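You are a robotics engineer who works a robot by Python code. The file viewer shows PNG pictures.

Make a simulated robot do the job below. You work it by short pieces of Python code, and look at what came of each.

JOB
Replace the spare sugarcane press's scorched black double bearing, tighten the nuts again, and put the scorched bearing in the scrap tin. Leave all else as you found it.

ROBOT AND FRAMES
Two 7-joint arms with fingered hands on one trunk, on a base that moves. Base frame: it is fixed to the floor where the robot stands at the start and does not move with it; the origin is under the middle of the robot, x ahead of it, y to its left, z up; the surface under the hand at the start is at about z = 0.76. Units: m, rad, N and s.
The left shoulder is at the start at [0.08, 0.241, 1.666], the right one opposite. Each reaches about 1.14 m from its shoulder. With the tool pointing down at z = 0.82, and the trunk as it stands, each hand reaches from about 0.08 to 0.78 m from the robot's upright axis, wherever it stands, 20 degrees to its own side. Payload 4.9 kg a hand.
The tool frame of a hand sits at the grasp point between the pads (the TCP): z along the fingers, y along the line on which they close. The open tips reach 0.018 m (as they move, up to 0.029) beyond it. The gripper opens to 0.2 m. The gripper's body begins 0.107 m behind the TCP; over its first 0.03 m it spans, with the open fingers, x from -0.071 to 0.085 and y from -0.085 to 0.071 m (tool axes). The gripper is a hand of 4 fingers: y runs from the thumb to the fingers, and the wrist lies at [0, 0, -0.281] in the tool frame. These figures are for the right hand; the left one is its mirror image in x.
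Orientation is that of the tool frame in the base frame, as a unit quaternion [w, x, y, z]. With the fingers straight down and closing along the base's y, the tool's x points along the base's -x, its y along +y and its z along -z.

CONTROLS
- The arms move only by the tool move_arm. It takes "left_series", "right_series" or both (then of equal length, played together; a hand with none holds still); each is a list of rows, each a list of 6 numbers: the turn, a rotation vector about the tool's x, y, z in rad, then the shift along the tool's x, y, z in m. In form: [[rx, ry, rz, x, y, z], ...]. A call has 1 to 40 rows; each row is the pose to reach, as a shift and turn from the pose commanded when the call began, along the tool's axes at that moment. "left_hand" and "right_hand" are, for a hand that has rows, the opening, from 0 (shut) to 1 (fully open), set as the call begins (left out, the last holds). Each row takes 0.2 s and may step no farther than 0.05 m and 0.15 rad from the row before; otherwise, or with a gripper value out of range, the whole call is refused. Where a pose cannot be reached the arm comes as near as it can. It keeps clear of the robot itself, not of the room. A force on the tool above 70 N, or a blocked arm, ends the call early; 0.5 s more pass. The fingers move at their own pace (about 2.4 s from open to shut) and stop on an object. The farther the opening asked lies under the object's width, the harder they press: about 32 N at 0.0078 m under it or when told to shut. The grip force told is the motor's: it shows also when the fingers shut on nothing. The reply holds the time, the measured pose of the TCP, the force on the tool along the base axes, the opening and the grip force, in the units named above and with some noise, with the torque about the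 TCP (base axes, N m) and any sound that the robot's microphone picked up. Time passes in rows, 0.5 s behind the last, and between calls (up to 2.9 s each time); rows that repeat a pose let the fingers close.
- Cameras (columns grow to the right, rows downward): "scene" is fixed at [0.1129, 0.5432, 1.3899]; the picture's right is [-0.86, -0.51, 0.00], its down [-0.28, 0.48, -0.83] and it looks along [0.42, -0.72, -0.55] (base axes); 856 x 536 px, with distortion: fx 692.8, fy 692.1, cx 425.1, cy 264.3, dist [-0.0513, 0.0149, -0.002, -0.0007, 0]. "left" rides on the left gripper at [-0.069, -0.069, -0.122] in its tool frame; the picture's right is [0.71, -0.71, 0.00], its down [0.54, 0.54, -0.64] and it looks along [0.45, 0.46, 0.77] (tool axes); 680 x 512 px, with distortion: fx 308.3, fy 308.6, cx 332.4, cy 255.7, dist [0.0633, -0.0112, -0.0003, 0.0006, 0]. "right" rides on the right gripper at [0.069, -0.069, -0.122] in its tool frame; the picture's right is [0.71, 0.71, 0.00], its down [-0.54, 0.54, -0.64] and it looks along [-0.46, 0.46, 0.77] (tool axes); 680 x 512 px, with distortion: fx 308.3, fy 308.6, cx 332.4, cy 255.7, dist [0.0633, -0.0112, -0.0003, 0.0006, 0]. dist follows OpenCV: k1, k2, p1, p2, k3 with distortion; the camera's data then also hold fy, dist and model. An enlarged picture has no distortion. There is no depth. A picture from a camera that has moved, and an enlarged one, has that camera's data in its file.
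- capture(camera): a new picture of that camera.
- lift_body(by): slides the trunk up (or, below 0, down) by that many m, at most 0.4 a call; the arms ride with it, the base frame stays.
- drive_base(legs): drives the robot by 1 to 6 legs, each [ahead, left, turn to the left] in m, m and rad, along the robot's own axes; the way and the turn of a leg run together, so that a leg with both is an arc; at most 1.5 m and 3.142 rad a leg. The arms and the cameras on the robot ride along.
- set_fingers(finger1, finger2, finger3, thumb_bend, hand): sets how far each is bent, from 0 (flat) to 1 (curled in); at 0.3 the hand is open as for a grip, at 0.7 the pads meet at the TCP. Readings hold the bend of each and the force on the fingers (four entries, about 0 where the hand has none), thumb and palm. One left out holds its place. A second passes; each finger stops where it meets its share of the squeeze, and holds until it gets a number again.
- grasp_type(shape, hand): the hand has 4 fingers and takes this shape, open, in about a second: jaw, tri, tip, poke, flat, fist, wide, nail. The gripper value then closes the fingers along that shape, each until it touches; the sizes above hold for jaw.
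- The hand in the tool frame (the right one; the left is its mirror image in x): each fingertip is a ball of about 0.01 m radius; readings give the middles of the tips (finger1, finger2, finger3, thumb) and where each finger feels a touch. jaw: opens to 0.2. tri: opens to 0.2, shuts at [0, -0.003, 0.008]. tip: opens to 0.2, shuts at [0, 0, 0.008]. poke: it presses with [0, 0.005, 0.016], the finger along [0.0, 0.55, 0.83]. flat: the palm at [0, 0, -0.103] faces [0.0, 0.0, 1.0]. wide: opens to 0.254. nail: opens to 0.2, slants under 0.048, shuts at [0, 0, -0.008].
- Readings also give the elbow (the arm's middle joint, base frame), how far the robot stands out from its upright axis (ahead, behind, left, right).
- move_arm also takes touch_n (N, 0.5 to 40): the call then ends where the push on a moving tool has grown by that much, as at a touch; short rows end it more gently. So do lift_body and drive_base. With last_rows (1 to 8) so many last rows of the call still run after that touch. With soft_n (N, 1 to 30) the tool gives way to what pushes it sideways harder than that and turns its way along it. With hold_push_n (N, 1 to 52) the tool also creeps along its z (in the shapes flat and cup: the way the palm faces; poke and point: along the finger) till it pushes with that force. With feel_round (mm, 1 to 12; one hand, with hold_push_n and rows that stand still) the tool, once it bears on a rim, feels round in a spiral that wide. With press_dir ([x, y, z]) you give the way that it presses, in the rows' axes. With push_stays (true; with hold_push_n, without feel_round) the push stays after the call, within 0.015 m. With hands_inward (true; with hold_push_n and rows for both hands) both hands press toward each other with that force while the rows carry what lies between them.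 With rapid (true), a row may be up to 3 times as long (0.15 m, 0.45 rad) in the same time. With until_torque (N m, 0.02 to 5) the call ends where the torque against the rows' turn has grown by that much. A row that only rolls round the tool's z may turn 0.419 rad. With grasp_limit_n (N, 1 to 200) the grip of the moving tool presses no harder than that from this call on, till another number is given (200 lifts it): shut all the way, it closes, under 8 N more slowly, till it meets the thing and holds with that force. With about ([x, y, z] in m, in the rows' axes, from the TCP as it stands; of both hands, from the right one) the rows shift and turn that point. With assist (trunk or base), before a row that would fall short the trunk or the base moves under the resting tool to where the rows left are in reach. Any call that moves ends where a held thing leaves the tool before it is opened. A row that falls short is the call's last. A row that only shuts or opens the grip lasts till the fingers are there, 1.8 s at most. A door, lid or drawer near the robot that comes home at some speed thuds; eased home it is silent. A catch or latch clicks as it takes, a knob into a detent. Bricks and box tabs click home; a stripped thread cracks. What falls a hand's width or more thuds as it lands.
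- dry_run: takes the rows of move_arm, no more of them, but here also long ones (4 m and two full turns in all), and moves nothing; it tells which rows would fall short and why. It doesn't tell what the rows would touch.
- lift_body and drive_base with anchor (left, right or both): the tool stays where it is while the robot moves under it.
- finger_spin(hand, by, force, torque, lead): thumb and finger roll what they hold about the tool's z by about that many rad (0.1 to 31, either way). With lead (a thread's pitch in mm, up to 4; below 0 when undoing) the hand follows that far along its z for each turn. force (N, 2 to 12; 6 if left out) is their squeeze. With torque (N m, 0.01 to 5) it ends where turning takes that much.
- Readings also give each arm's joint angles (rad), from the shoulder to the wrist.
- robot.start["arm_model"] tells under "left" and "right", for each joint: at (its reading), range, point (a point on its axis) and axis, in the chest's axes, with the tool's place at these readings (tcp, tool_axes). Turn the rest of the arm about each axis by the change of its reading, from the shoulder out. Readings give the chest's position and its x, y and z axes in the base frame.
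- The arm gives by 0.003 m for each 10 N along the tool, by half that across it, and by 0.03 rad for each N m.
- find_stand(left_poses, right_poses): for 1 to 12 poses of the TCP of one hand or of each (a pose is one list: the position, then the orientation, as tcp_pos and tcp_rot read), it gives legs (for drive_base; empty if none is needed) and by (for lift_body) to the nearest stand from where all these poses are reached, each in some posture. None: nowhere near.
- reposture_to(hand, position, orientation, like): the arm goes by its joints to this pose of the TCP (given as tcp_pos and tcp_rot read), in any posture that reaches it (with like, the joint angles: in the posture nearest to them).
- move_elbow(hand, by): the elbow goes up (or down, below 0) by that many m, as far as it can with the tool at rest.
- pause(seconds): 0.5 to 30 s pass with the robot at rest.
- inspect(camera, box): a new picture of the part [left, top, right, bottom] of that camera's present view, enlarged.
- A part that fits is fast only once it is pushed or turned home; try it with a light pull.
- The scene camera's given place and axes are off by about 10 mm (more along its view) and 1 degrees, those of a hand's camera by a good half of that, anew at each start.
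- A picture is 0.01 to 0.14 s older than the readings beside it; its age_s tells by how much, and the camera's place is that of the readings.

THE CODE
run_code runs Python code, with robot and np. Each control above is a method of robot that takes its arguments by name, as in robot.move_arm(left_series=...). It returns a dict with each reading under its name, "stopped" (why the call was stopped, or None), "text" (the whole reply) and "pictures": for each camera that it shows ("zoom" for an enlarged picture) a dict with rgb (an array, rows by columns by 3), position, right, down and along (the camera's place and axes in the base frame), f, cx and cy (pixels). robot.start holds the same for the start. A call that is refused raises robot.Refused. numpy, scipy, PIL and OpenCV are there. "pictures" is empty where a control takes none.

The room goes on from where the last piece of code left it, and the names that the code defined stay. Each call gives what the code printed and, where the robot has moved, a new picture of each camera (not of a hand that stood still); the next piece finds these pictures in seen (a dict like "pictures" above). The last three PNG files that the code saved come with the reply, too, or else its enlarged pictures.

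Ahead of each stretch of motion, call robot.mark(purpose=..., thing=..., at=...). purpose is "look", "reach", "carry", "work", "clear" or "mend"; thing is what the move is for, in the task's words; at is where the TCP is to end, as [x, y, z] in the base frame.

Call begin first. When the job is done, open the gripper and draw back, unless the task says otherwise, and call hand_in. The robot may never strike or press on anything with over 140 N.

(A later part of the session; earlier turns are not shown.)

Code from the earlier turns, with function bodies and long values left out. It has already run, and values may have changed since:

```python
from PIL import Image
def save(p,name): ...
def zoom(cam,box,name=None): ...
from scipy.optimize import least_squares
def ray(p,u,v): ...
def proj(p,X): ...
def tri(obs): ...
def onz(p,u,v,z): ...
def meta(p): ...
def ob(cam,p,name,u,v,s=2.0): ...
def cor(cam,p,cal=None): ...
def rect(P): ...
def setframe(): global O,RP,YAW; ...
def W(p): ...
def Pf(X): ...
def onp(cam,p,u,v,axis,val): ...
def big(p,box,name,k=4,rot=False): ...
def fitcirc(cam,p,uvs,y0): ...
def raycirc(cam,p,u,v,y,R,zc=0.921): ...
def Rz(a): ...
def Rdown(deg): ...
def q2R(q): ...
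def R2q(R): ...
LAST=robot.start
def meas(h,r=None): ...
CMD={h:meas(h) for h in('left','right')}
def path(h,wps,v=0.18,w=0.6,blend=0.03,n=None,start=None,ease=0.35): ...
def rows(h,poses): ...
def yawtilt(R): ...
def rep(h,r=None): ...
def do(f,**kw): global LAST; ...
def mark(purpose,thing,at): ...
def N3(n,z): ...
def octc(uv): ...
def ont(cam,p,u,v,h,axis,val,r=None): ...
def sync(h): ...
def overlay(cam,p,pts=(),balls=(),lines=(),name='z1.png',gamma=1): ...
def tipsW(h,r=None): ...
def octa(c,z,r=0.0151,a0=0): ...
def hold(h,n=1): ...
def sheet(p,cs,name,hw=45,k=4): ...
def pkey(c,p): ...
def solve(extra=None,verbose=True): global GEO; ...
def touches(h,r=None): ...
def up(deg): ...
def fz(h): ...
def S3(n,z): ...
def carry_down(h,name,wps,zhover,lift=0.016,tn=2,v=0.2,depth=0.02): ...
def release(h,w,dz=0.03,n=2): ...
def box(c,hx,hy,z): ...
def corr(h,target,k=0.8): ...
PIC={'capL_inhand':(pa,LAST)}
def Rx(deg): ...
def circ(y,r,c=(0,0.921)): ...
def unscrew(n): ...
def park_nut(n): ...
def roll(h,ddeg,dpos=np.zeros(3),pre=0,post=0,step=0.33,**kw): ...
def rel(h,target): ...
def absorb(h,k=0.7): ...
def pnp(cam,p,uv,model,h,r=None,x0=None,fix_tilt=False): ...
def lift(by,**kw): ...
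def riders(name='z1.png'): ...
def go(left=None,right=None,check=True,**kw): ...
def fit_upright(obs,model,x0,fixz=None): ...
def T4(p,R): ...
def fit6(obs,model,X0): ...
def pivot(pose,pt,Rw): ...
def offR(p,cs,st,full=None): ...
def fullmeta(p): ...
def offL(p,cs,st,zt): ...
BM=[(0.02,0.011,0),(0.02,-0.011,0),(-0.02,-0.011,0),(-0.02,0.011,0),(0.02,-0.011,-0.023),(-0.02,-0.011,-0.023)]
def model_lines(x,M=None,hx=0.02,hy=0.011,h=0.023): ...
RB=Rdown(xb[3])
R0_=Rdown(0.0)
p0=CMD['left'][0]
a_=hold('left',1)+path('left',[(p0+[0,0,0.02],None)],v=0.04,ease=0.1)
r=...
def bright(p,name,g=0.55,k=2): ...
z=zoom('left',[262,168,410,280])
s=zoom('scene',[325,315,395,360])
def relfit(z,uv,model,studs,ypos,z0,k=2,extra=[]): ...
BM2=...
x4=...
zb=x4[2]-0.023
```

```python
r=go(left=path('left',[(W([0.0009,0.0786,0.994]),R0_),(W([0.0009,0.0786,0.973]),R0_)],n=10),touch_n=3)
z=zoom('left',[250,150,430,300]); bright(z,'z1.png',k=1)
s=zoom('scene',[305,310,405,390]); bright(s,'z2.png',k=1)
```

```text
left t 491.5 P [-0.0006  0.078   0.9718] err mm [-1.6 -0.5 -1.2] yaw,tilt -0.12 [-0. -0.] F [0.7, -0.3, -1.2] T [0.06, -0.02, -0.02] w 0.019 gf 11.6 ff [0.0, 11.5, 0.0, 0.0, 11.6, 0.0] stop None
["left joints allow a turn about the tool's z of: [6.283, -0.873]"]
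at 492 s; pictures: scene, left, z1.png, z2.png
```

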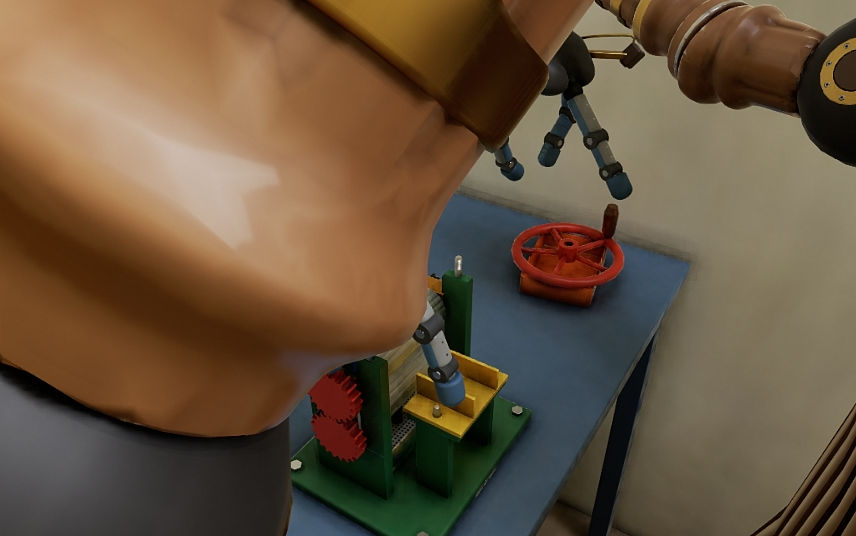

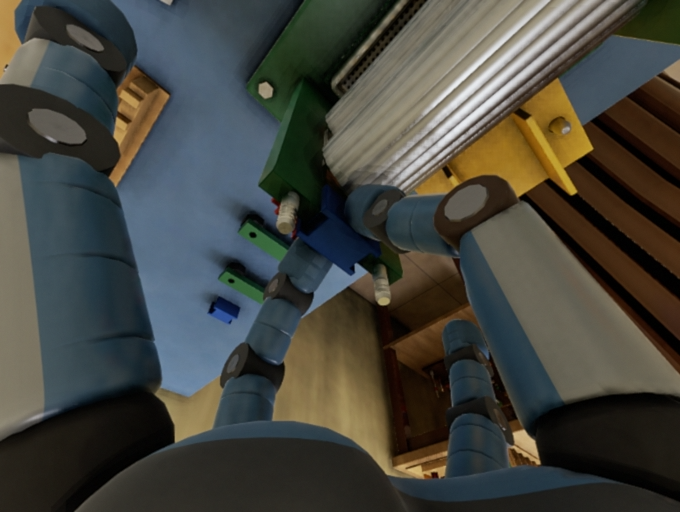

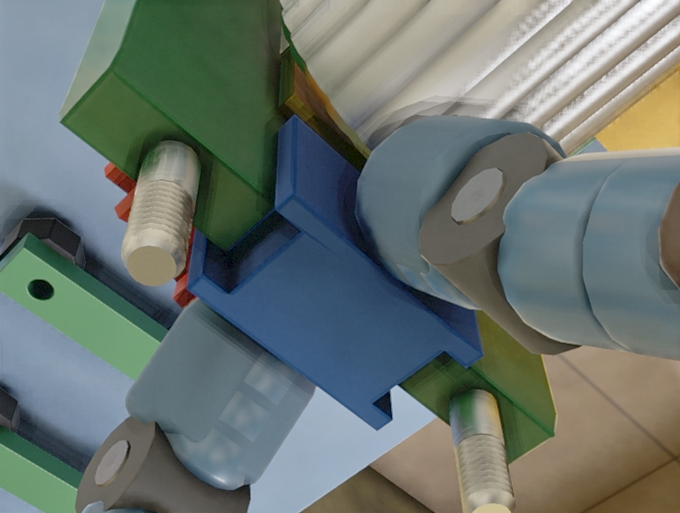

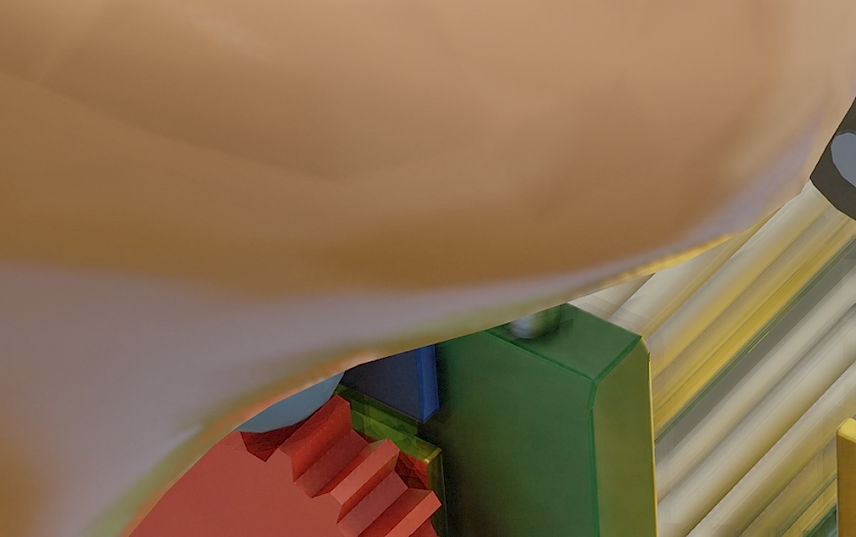

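```python
mark('clear','blue block',W([0,0.0786,1.02]))
p0=CMD['left'][0]
r=go(left=[(p0+[0,0,0.0005],R0_),(p0+[0,0,0.001],R0_),(p0+[0,0,0.003],R0_)],left_hand=0.2)
z=zoom('left',[250,150,430,300]); bright(z,'z2.png',k=1)
mark('reach','blue block',W([-0.0795,0.410,0.783]))
r=go(left=path('left',[(W([0,0.0786,1.03]),R0_),(W([-0.03,0.20,1.02]),None),(W([-0.0795,0.410,0.89]),None),(W([-0.0795,0.410,0.82]),R0_)],v=0.25,blend=0.04))
z=zoom('left',[270,150,400,260]); overlay('left',z,lines=model_lines([-0.0795,0.410,0.781,0]),name='z1.png',gamma=0.7)
```

```text
left t 493.6 P [0.0001 0.0774 0.9747] err mm [-0.9 -1.2 -1.3] yaw,tilt -0.12 [-0.   -0.11] F [-1.0, -0.6, -0.4] T [-0.01, 0.0, -0.01] w 0.039 gf 0.0 ff [0.0, 0.0, 0.1, 0.0, 0.1, 0.1] stop None
["left joints allow a turn about the tool's z of: [6.283, -0.873]"]
left t 497.1 P [-0.0811  0.41    0.8203] err mm [-1.6  0.1  0.3] yaw,tilt -0.12 [-0. -0.] F [0.2, -0.7, -0.1] T [0.04, 0.01, 0.04] w 0.039 gf 0.1 ff [0.0, 0.0, 0.0, 0.0, 0.0, 0.0] stop None
["left joints allow a turn about the tool's z of: [5.236, -1.222]"]
at 497 s; pictures: scene, left, z2.png, z1.png
```

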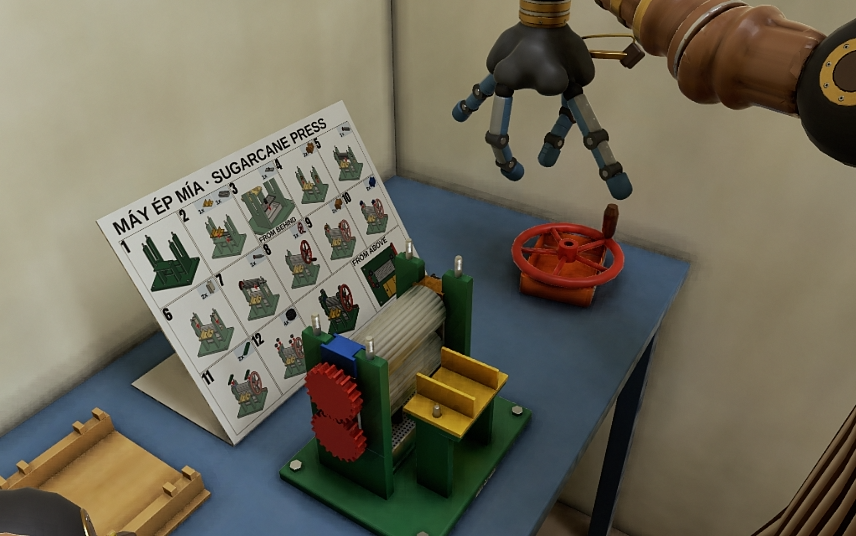

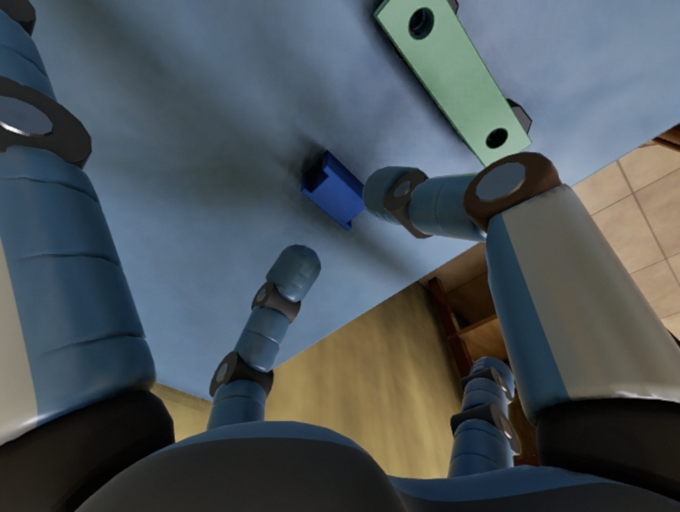

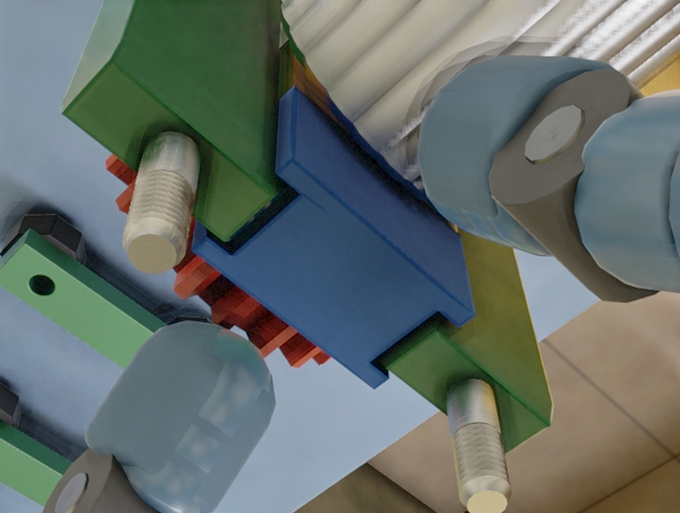

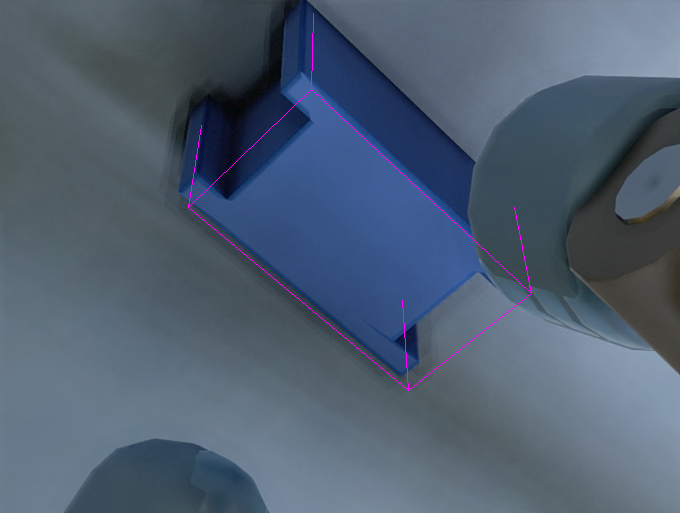

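```python
x,res=fit_upright([('left',z,[(179,190),(302,73),None,(401,376)])],BM[:4],[-0.078,0.41,0.781,0],fixz=0.781); print(np.round(x,4),res)
xb=x.copy()
r=go(left=path('left',[(corr('left',W([xb[0],xb[1],0.783]),0.6),R0_)],v=0.06),touch_n=3)
z=zoom('left',[270,165,400,305]); overlay('left',z,lines=model_lines([xb[0],xb[1],0.781,xb[3]]),balls=[(t,0.0105) for t in tipsW('left')],name='z1.png',gamma=0.7)
if not r['stopped']:
    r=go(left=hold('left',4),left_hand=0.0,grasp_limit_n=12)
    mark('carry','blue block',W([0,-0.0786,0.972]))
    p0=CMD['left'][0]
    r=go(left=hold('left',1)+path('left',[(p0+[0,0,0.02],None)],v=0.04,ease=0.1))
    if not r['stopped'] and LAST['left_finger forces'][1]>6 and LAST['left_width']>0.016:
        r=go(left=path('left',[(W([-0.075,0.40,0.89]),R0_),(W([-0.02,0.19,1.045]),None),(W([0,-0.0786,1.04]),R0_),(W([0,-0.0786,0.998]),R0_)],v=0.22,blend=0.04))
        z=zoom('left',[262,168,410,280]); bright(z,'z2.png')
```

```text
[-0.0771  0.4092  0.781  -0.0469] [-0.2  1.2  0.2 -2.1 -0.   1.3  0. ]
left t 499.3 P [-0.0771  0.4087  0.7827] err mm [-0.9 -0.4 -0.1] yaw,tilt -0.12 [-0. -0.] F [-0.3, 0.0, 0.4] T [-0.01, -0.04, -0.03] w 0.039 gf 0.1 ff [0.0, 0.0, 0.1, 0.0, 0.0, 0.1] stop None
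["left joints allow a turn about the tool's z of: [5.236, -1.222]"]
left t 501.2 P [-0.0771  0.4087  0.7827] err mm [-0.9 -0.4 -0.1] yaw,tilt -0.12 [-0. -0.] F [0.5, 0.1, 0.1] T [0.02, 0.02, 0.0] w 0.0187 gf 11.6 ff [0.0, 10.7, 0.0, 0.1, 10.7, 0.0] stop None
["left joints allow a turn about the tool's z of: [5.236, -1.222]"]
left t 502.6 P [-0.0767  0.4096  0.8035] err mm [-0.5  0.5  0.7] yaw,tilt -0.12 [-0.12 -0.11] F [0.5, -0.3, 0.6] T [0.02, 0.0, 0.01] w 0.0187 gf 11.4 ff [0.1, 10.7, 0.1, 0.0, 10.7, 0.1] stop None
["left joints allow a turn about the tool's z of: [5.236, -1.222]"]
left t 506.8 P [-0.0008 -0.0793  0.9968] err mm [-0.8 -0.7 -1.2] yaw,tilt -0.12 [-0.   -0.11] F [0.5, 0.1, 0.0] T [0.01, -0.03, -0.01] w 0.0176 gf 12.3 ff [0.0, 10.7, 0.0, 0.0, 10.8, 0.0] stop None
["left joints allow a turn about the tool's z of: [6.283, -0.698]"]
at 507 s; pictures: scene, left, z1.png, z2.png
```

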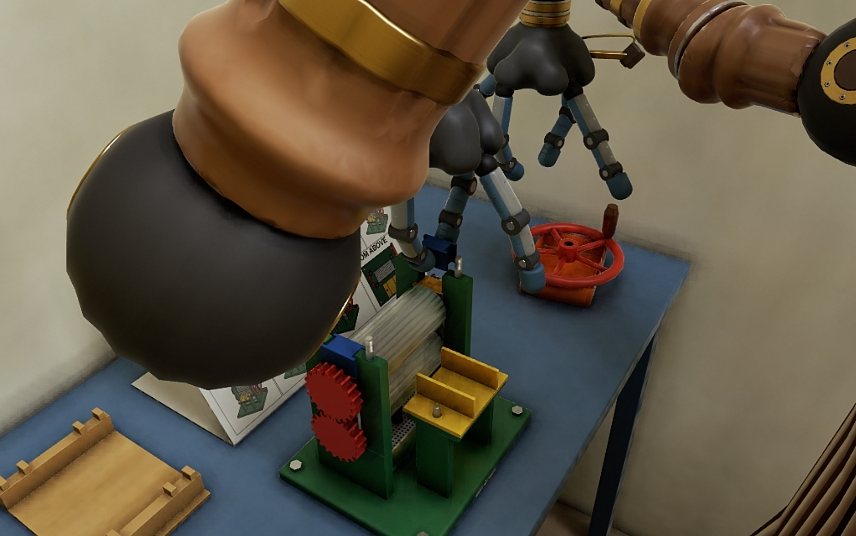

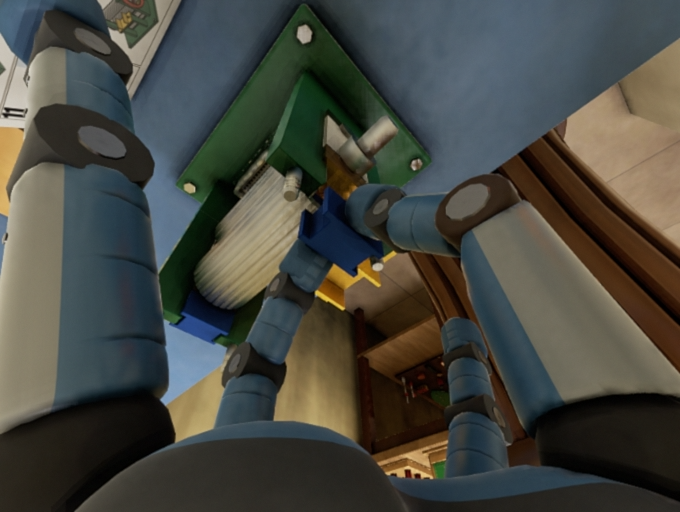

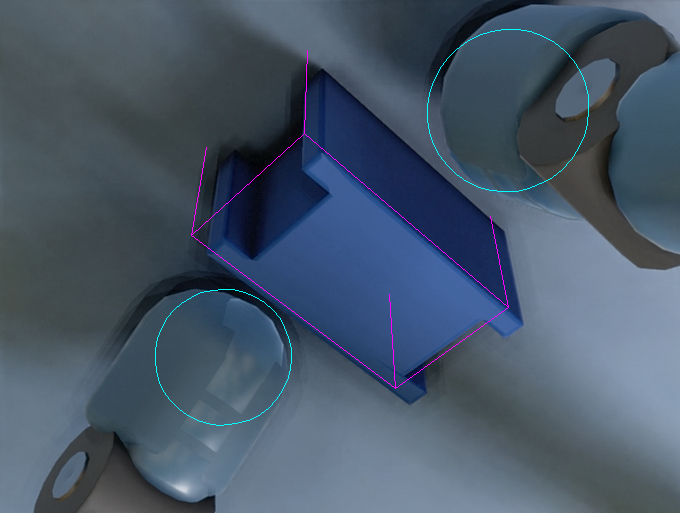

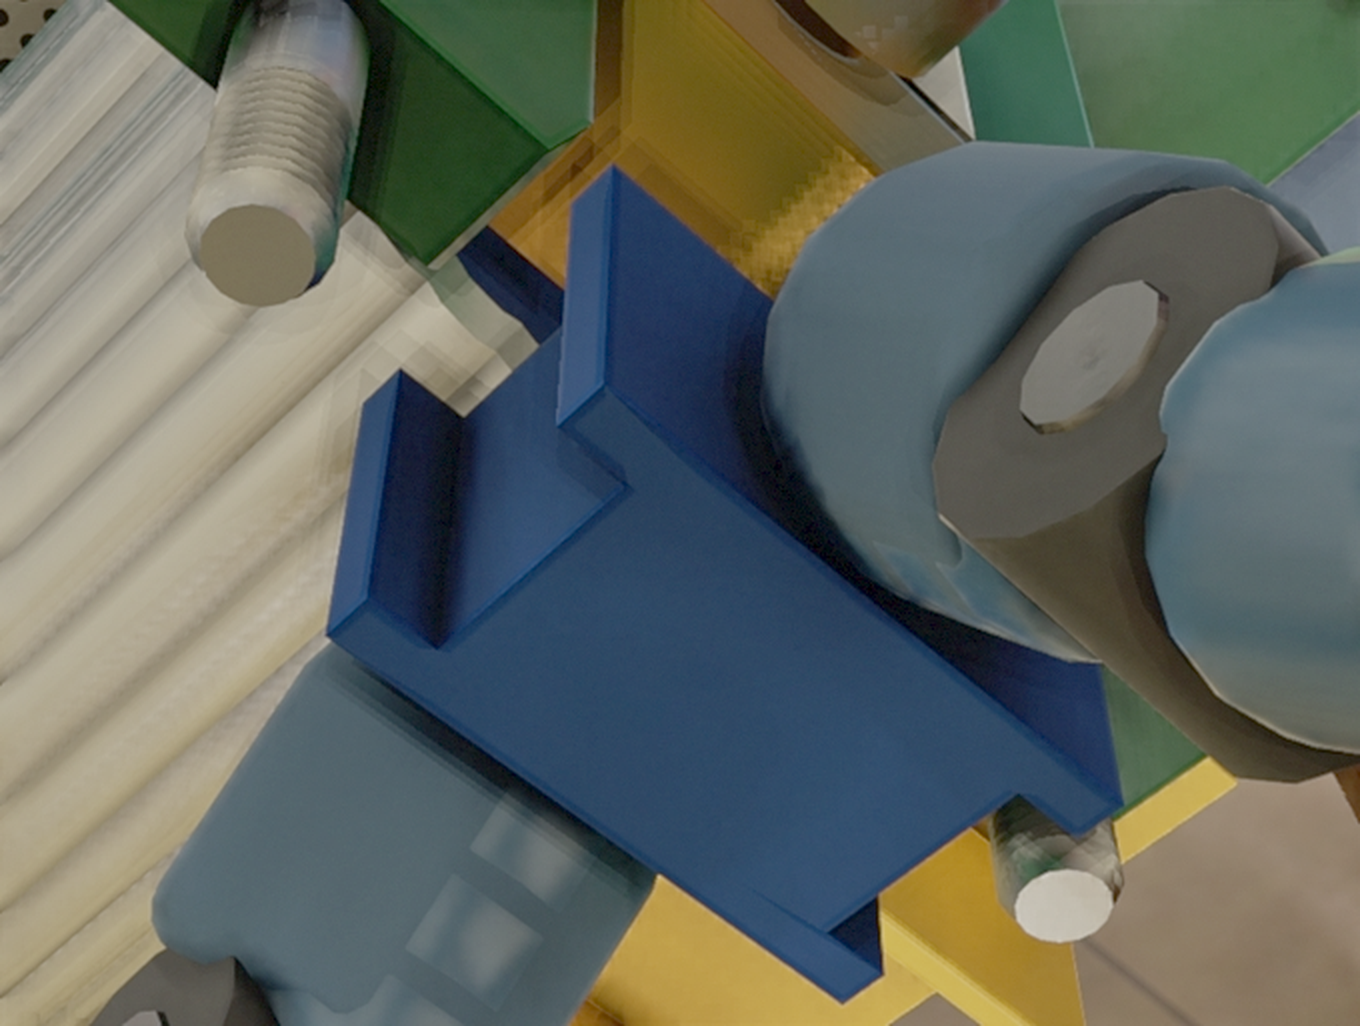

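```python
x6,x4,c=relfit(z,[(606,385),(614,164),(327,635),(1124,802),(843,1003),(401,369),(369,595)],BM2,[(258,255),(1063,905)],-0.0786,0.9957)
s=zoom('scene',[405,220,485,290]); bright(s,'z2.png',k=1)
```

```text
studs [[ 0.0317 -0.0786  0.9895]
 [-0.0333 -0.0787  0.9895]] span 0.065 yaw 0.08
6dof off [-2.33 -0.57] z 0.9982 rot [-0.8  0.   1.2] [ 0. -1.  1. -0.  1. -1. -0.  0.  0. -1. -0.  0. -1.  2.]
upright off [-2.31 -0.64] z 0.9982 yaw 0.92 [ 1.3 -2.4 -0.   0.4  1.2 -0.8 -0.3 -0.2 -0.3  0.1 -1.6  1.3 -0.6  1.9  0. ]
fixed z off [-3.47  0.6 ] yaw 1.02 [ 1.  -0.9 -0.4  3.6  3.9 -1.7 -4.8 -3.2 -2.  -4.3  0.2  2.8  1.6  1.3  0. ]
at 507 s; pictures: z2.png
```

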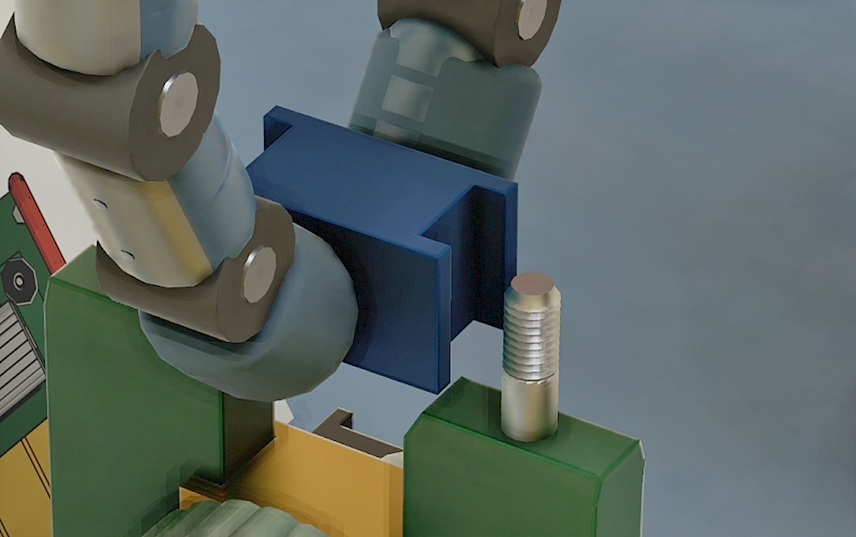

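```python
def joint(obs,model,x0):
    """obs: (cam,pic,uv list,[(press point,uv)...]); each camera may be shifted so that its fixed points fit"""
    model=np.array(model,float)
    def f(x):
        X=model@Rz(np.radians(x[3])).T+x[:3]; r=[]
        for i,(cam,p,uv,refs) in enumerate(obs):
            d=x[4+3*i:7+3*i]; q=cor(cam,p)
            for a,b in zip(proj(q,W(X+d)),uv):
                if b is not None: r+=list(a-b)
            for P,b in refs: r+=list(2*(proj(q,W(np.array(P)+d))[0]-b))
            r+=list(d/0.0015)
        return np.array(r)
    s=least_squares(f,np.r_[x0,np.zeros(3*len(obs))],x_scale=[.01,.01,.01,5]+[.01]*3*len(obs)); 
    print('pose',np.round(s.x[:3],4),round(s.x[3],2),'cam shifts',np.round(s.x[4:]*1e3,1),'rms',round(np.sqrt(np.mean(s.fun**2)),2)); return s.x
h=lambda L:[None if q is None else (q[0]/2,q[1]/2) for q in L]
BM3=BM2+[(-0.02,0.011,-0.023)]
uvh=h([(606,385),(614,164),(327,635),(1124,802),(843,1003),(401,369),(369,595),None])
uvs=[(275,106),None,None,(517,183),(440,259),None,None,(439,394)]
xj=joint([('left',z,uvh,[((0.032,-0.0786,0.9895),(129,127.5)),((-0.032,-0.0786,0.9895),(531.5,452.5))]),('scene',s,uvs,[((-0.032,-0.0786,0.9895),(533,283))])],BM3,[0,-0.0786,0.996,0])
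```

```text
pose [-0.0031 -0.0784  0.9966] 1.12 cam shifts [ 0.2 -1.   1.9 -0.1  0.1  0.5] rms 1.17
at 507 s; pictures: none, as the robot has not moved
```

```python
R1=Rdown(-1.0)
r=go(left=path('left',[(W([0.003,-0.0788,0.995]),R1),(W([0.003,-0.0788,0.971]),R1)],n=11,blend=0.002),touch_n=3)
z=zoom('left',[250,150,430,300]); bright(z,'z1.png',k=1)
s=zoom('scene',[405,235,485,305]); bright(s,'z2.png',k=1)
```

```text
left t 509.2 P [ 0.0031 -0.0799  0.9698] err mm [ 0.1 -1.2 -1.2] yaw,tilt -1.04 [-0.01 -0.23] F [-0.5, -0.4, -0.7] T [-0.01, 0.01, 0.02] w 0.0183 gf 11.6 ff [0.0, 11.3, 0.0, 0.0, 11.4, 0.0] stop None
["left joints allow a turn about the tool's z of: [6.283, -0.698]"]
at 509 s; pictures: scene, left, z1.png, z2.png
```

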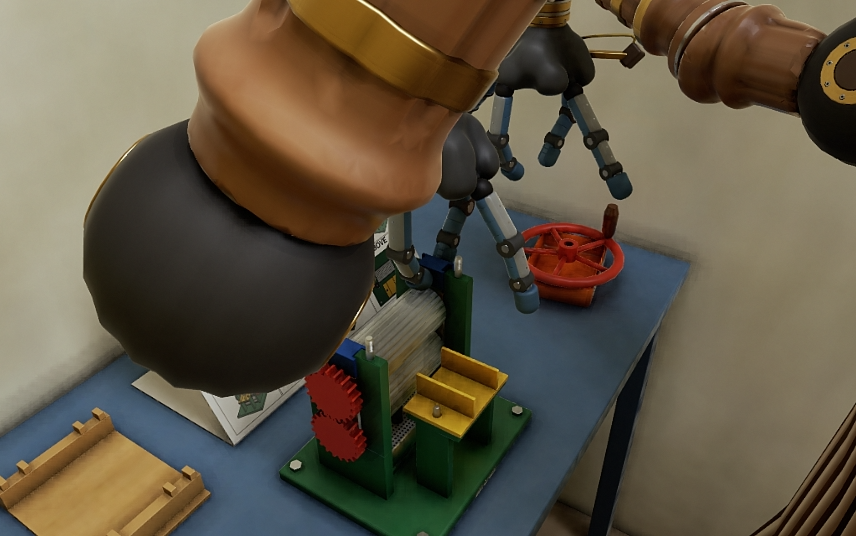

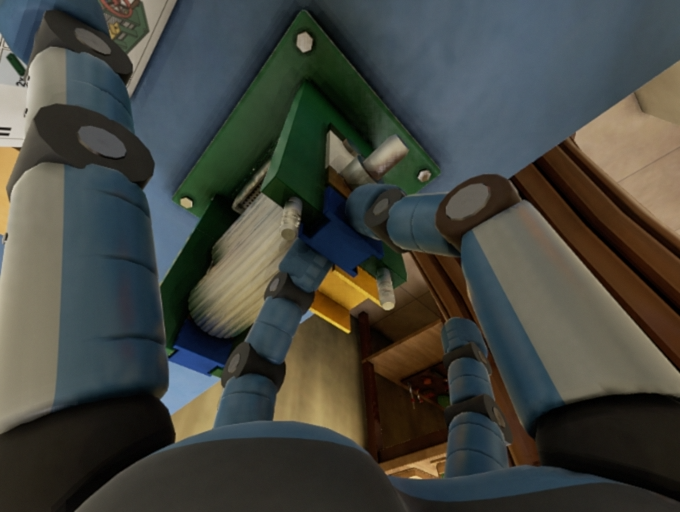

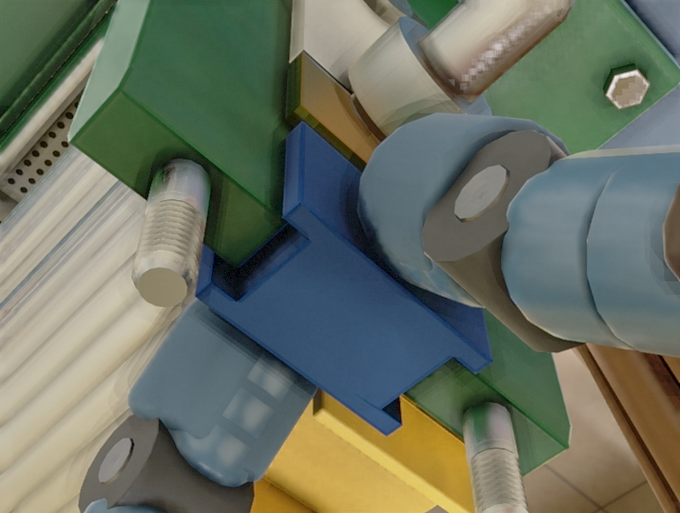

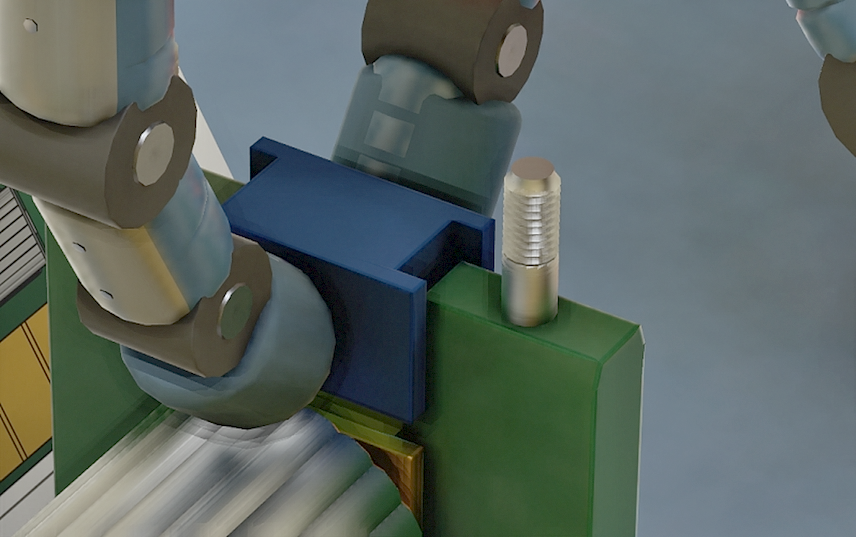

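```python
mark('clear','blue block',W([0,-0.0786,1.02]))
p0=CMD['left'][0]
r=go(left=[(p0+[0,0,0.0005],R1),(p0+[0,0,0.001],R1),(p0+[0,0,0.003],R1)],left_hand=0.2)
z=zoom('left',[250,150,430,300]); bright(z,'z2.png',k=1)
mark('reach','cap',W([-0.0502,0.2408,0.790]))
r=go(left=path('left',[(W([0.002,-0.0786,1.035]),None),(W([-0.02,0.15,1.035]),None),(W([-0.0502,0.2408,0.96]),R0_),(W([-0.0502,0.2408,0.812]),R0_)],v=0.25,blend=0.04))
z=zoom('left',[240,120,440,300]); overlay('left',z,lines=model_lines([-0.0502,0.2408,0.7865,0],hx=0.0465,hy=0.011,h=0.01),name='z1.png',gamma=0.7)
print(PIC['capL_inhand']['f'],PIC['capL_inhand']['cx'],PIC['capL_inhand']['cy'])
```

```text
left t 511.1 P [ 0.0029 -0.0794  0.973 ] err mm [-0.1 -0.6 -1. ] yaw,tilt -1.04 [-0.01 -0.23] F [0.5, 0.4, 0.2] T [0.0, 0.0, 0.01] w 0.0397 gf 0.1 ff [0.0, 0.1, 0.0, 0.0, 0.0, 0.0] stop None
["left joints allow a turn about the tool's z of: [6.283, -0.698]"]
left t 514.5 P [-0.0507  0.2409  0.8116] err mm [-0.5  0.1 -0.4] yaw,tilt -0.12 [-0.12 -0.11] F [-0.3, -0.2, 0.7] T [0.02, 0.0, -0.03] w 0.0397 gf 0.0 ff [0.0, 0.1, 0.0, 0.0, 0.0, 0.0] stop None
["left joints allow a turn about the tool's z of: [5.585, -0.873]"]
Traceback (most recent call last):
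  File "code133", line 9, in <module>
    print(PIC['capL_inhand']['f'],PIC['capL_inhand']['cx'],PIC['capL_inhand']['cy'])
          ~~~~~~~~~~~~~~~~~~^^^^^
TypeError: tuple indices must be integers or slices, not str
at 515 s; pictures: scene, left, z2.png, z1.png
```

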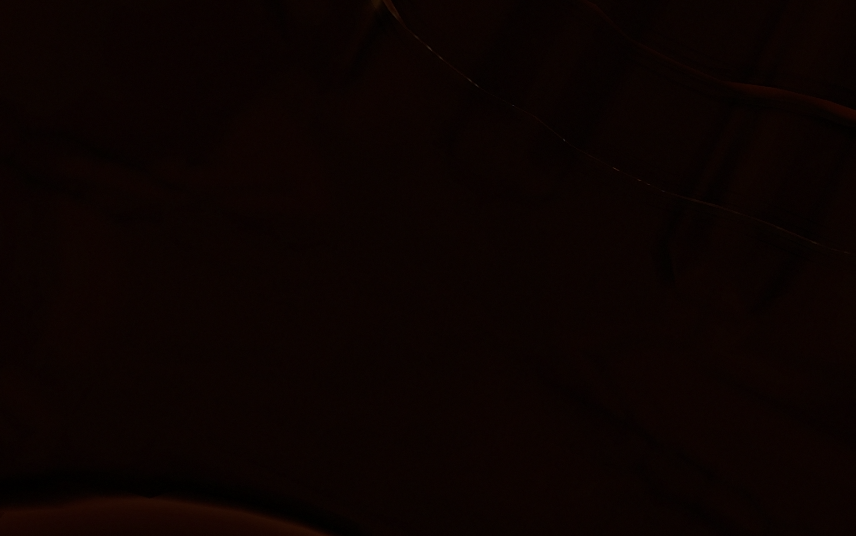

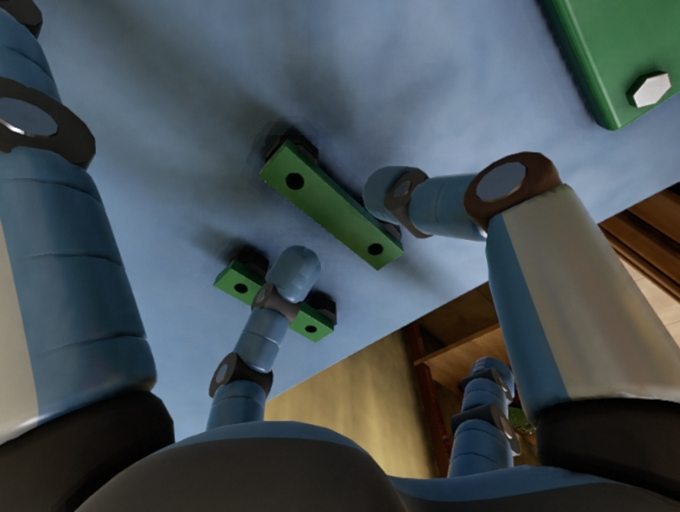

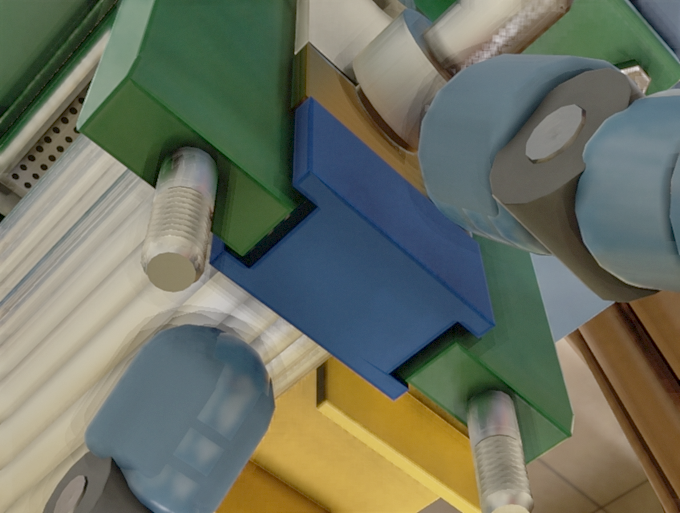

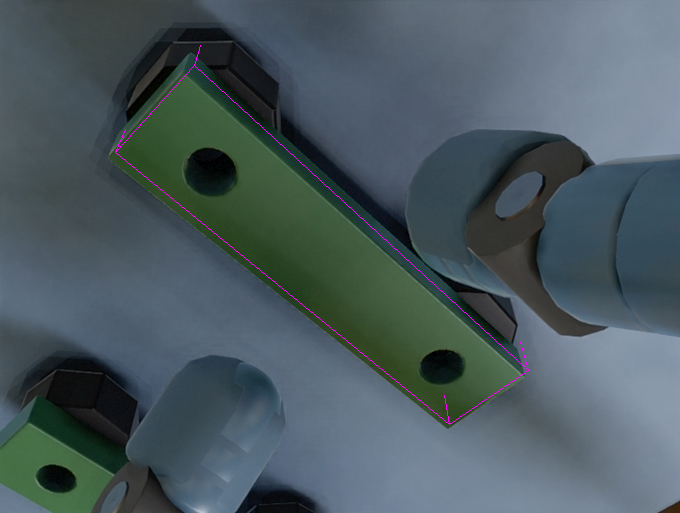

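```python
hs=[onp('left',z,*q,2,0.7865) for q in((210,172),(442,367))]; c=np.mean(hs,0); print(hs,c)
r=go(left=path('left',[(corr('left',W([c[0]-0.0005,c[1],0.790]),0.6),R0_)],v=0.05),touch_n=3)
if not r['stopped']:
    r=go(left=hold('left',4),left_hand=0.0,grasp_limit_n=12)
    mark('carry','cap',W([0,0.0786,0.978]))
    p0=CMD['left'][0]
    r=go(left=hold('left',1)+path('left',[(p0+[0,0,0.02],None)],v=0.04,ease=0.1))
    z=zoom('left',[240,150,440,320]); bright(z,'z1.png',k=1)
    if not r['stopped'] and LAST['left_finger forces'][1]>6 and LAST['left_width']>0.016:
        r=go(left=path('left',[(W([-0.048,0.238,0.93]),R0_),(W([-0.02,0.17,1.045]),None),(W([0,0.0786,1.04]),R0_),(W([0,0.0786,1.010]),R0_)],v=0.18,blend=0.04))
        z=zoom('left',[245,145,435,310]); bright(z,'z2.png')
```

```text
[array([-0.0181,  0.2427,  0.7865]), array([-0.0829,  0.2423,  0.7865])] [-0.0505  0.2425  0.7865]
left t 515.9 P [-0.0505  0.2432  0.791 ] err mm [0.3 0.8 0.8] yaw,tilt -0.12 [-0.23 -0.11] F [-0.4, 1.1, 0.6] T [-0.01, -0.01, -0.01] w 0.0397 gf 0.0 ff [0.0, 0.0, 0.0, 0.1, 0.1, 0.0] stop None
["left joints allow a turn about the tool's z of: [5.585, -0.873]"]
left t 518.2 P [-0.0512  0.2426  0.789 ] err mm [-0.5  0.2 -1.2] yaw,tilt -0.12 [-0.23 -0.11] F [1.0, -0.2, 0.0] T [-0.01, 0.02, -0.04] w 0.0176 gf 11.9 ff [0.0, 10.8, 0.1, 0.0, 11.0, 0.1] stop None
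["left joints allow a turn about the tool's z of: [5.585, -0.873]"]
left t 519.6 P [-0.0515  0.2427  0.81  ] err mm [-0.7  0.3 -0.2] yaw,tilt -0.12 [-0.23 -0.11] F [-0.6, -0.8, -0.8] T [0.02, 0.02, -0.02] w 0.0176 gf 12.2 ff [0.0, 10.9, 0.0, 0.0, 10.9, 0.1] stop None
["left joints allow a turn about the tool's z of: [5.585, -0.873]"]
left t 522.8 P [-0.0006  0.0784  1.0096] err mm [-0.6 -0.2 -0.4] yaw,tilt -0.0 [-0.01 -0.23] F [-1.2, -0.5, -1.0] T [0.01, -0.02, 0.02] w 0.0176 gf 12.2 ff [0.0, 10.9, 0.0, 0.0, 10.9, 0.0] stop None
["left joints allow a turn about the tool's z of: [6.283, -0.873]"]
at 523 s; pictures: scene, left, z1.png, z2.png
```

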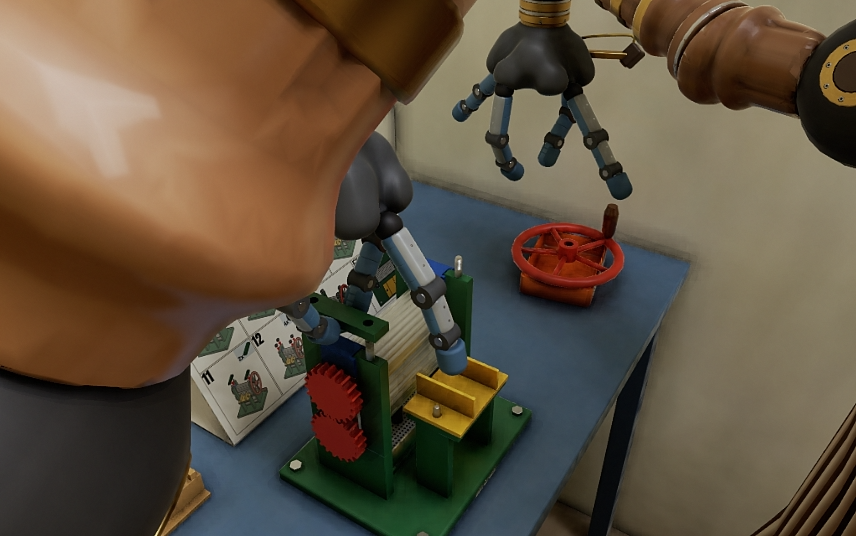

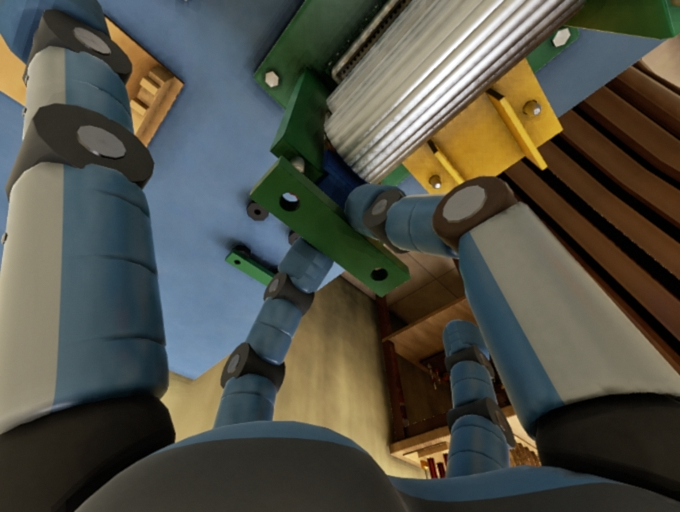

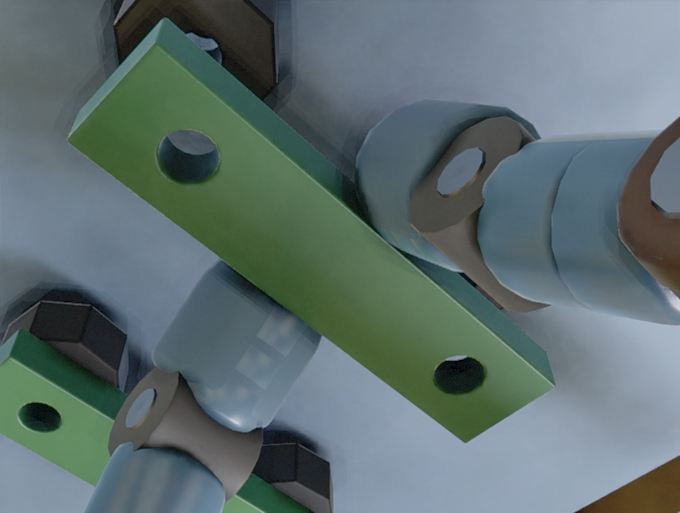

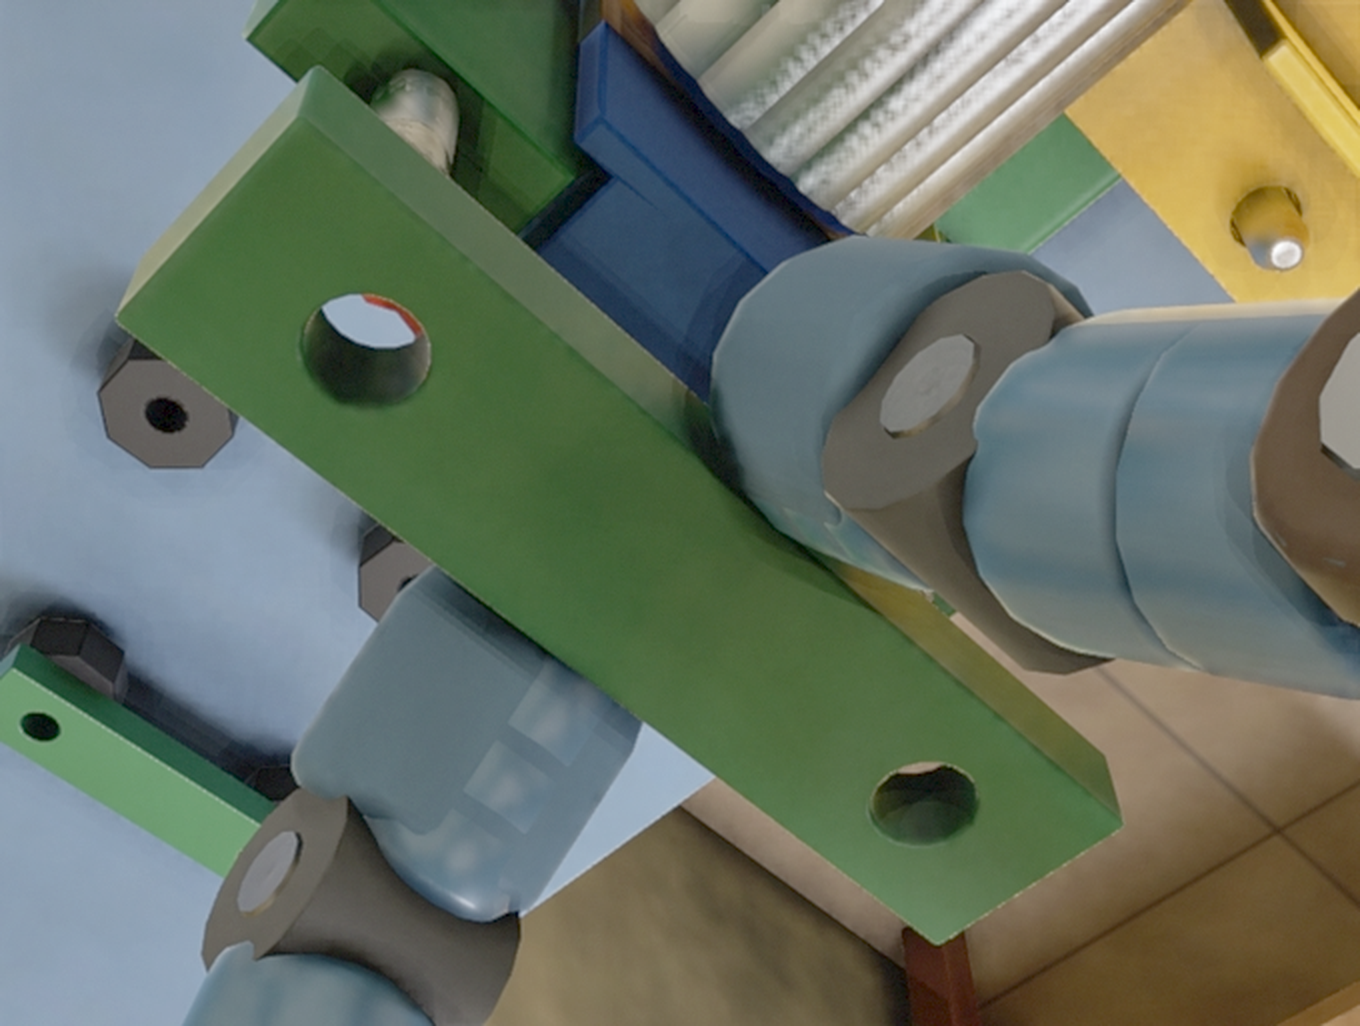

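```python
s=zoom('scene',[295,285,405,365]); bright(s,'z1.png',k=2,g=0.6); print(s['rgb'].shape)
ref=PIC['capL_inhand']; print([type(t) for t in ref]); print(ref[0]['f'],ref[0]['cx'],ref[0]['cy'], Pf(ref[1][0]) if len(ref)>1 else None)
bright(ref[0],'z2.png',k=1)
```

```text
(537, 856, 3)
[<class 'dict'>, <class 'dict'>]
Traceback (most recent call last):
  File "code135", line 3, in <module>
    ref=PIC['capL_inhand']; print([type(t) for t in ref]); print(ref[0]['f'],ref[0]['cx'],ref[0]['cy'], Pf(ref[1][0]) if len(ref)>1 else None)
                                                                                                           ~~~~~~^^^
KeyError: 0
at 523 s; pictures: z1.png
```

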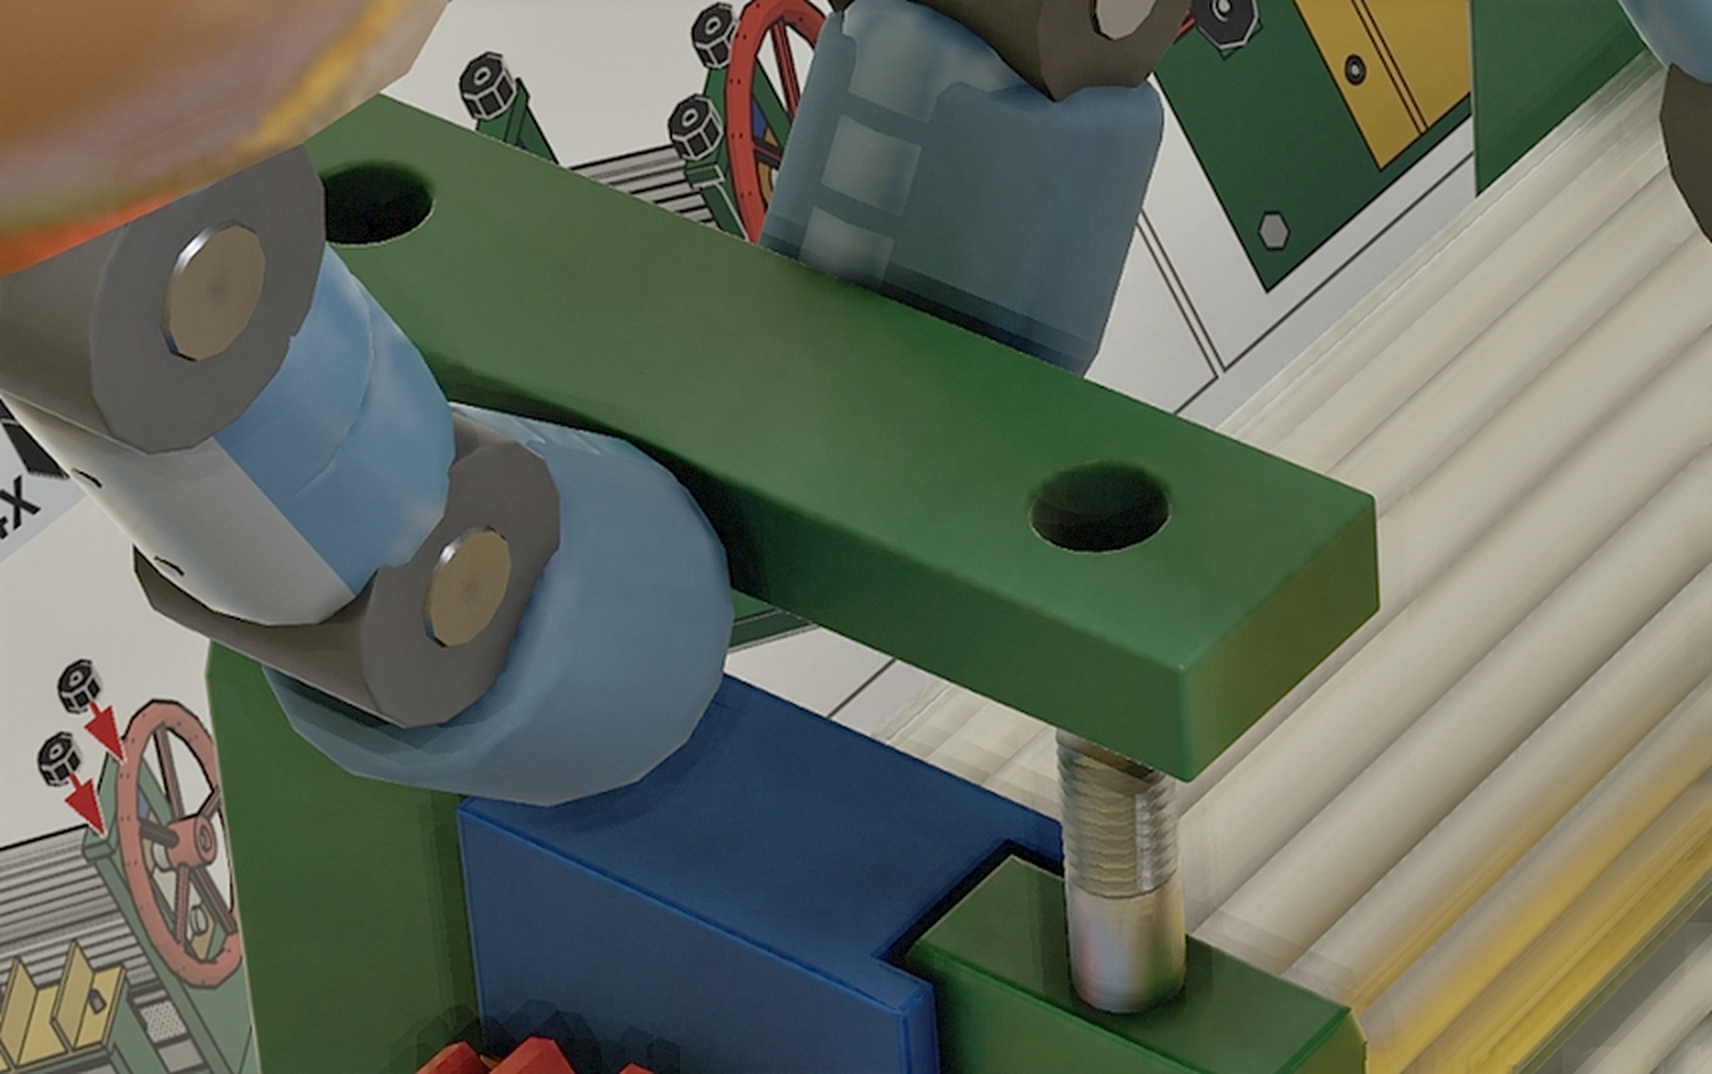

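```python
CM=[(0.032,0,0),(-0.032,0,0),(0.0465,-0.011,0),(0.0465,0.011,0),(-0.0465,-0.011,0),(-0.0465,0.011,0),(-0.0465,0.011,-0.01)]
uvh=h([(366,350),(923,803),(297,118),(117,318),(1124,825),(937,946),None])
uvs=h([(374,204),(1100,507),(381,93),None,(1376,497),(1184,666),(1190,781)])
xj=joint([('left',z,uvh,[((0.0176,0.0732,0.9655),(577/2,176/2))]),('scene',s,uvs,[((-0.032,0.0786,0.9655),(1128/2,975/2))])],CM,[0,0.0786,1.007,0])
x6,res=fit6([('left',z,uvh),('scene',s,uvs)],CM,[0,0.0786,1.007]); print(np.round(x6[:3],4),np.round(np.degrees(x6[3:]),2),res)
print([np.round(onp('scene',s,*q,2,xj[2]),4) for q in uvs[:2]],onp('scene',s,1128/2,975/2,2,0.9655))
print('hole d',np.linalg.norm(onp('scene',s,1030/2,512/2,2,xj[2])-onp('scene',s,1170/2,503/2,2,xj[2])))
```

```text
pose [-0.0004  0.0784  1.0077] -0.08 cam shifts [  0.7  -0.5  -0.2   9.3 -11.4 -13.2] rms 5.35
[-0.0002  0.0788  1.0059] [1.86 1.59 0.39] [  1.  -0.   2.   0.   5.  -2.   1.   2.   1.  -1.   0.   1.  -3.   7.   1.   1. -33.  -5.  -0.  -2.  -2.  -1.  -1.   3.]
[array([0.0299, 0.0802, 1.0077]), array([-0.0327,  0.0795,  1.0077])] [-0.0319  0.0789  0.9655]
hole d 0.009291784248570403
at 523 s; pictures: none, as the robot has not moved
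```

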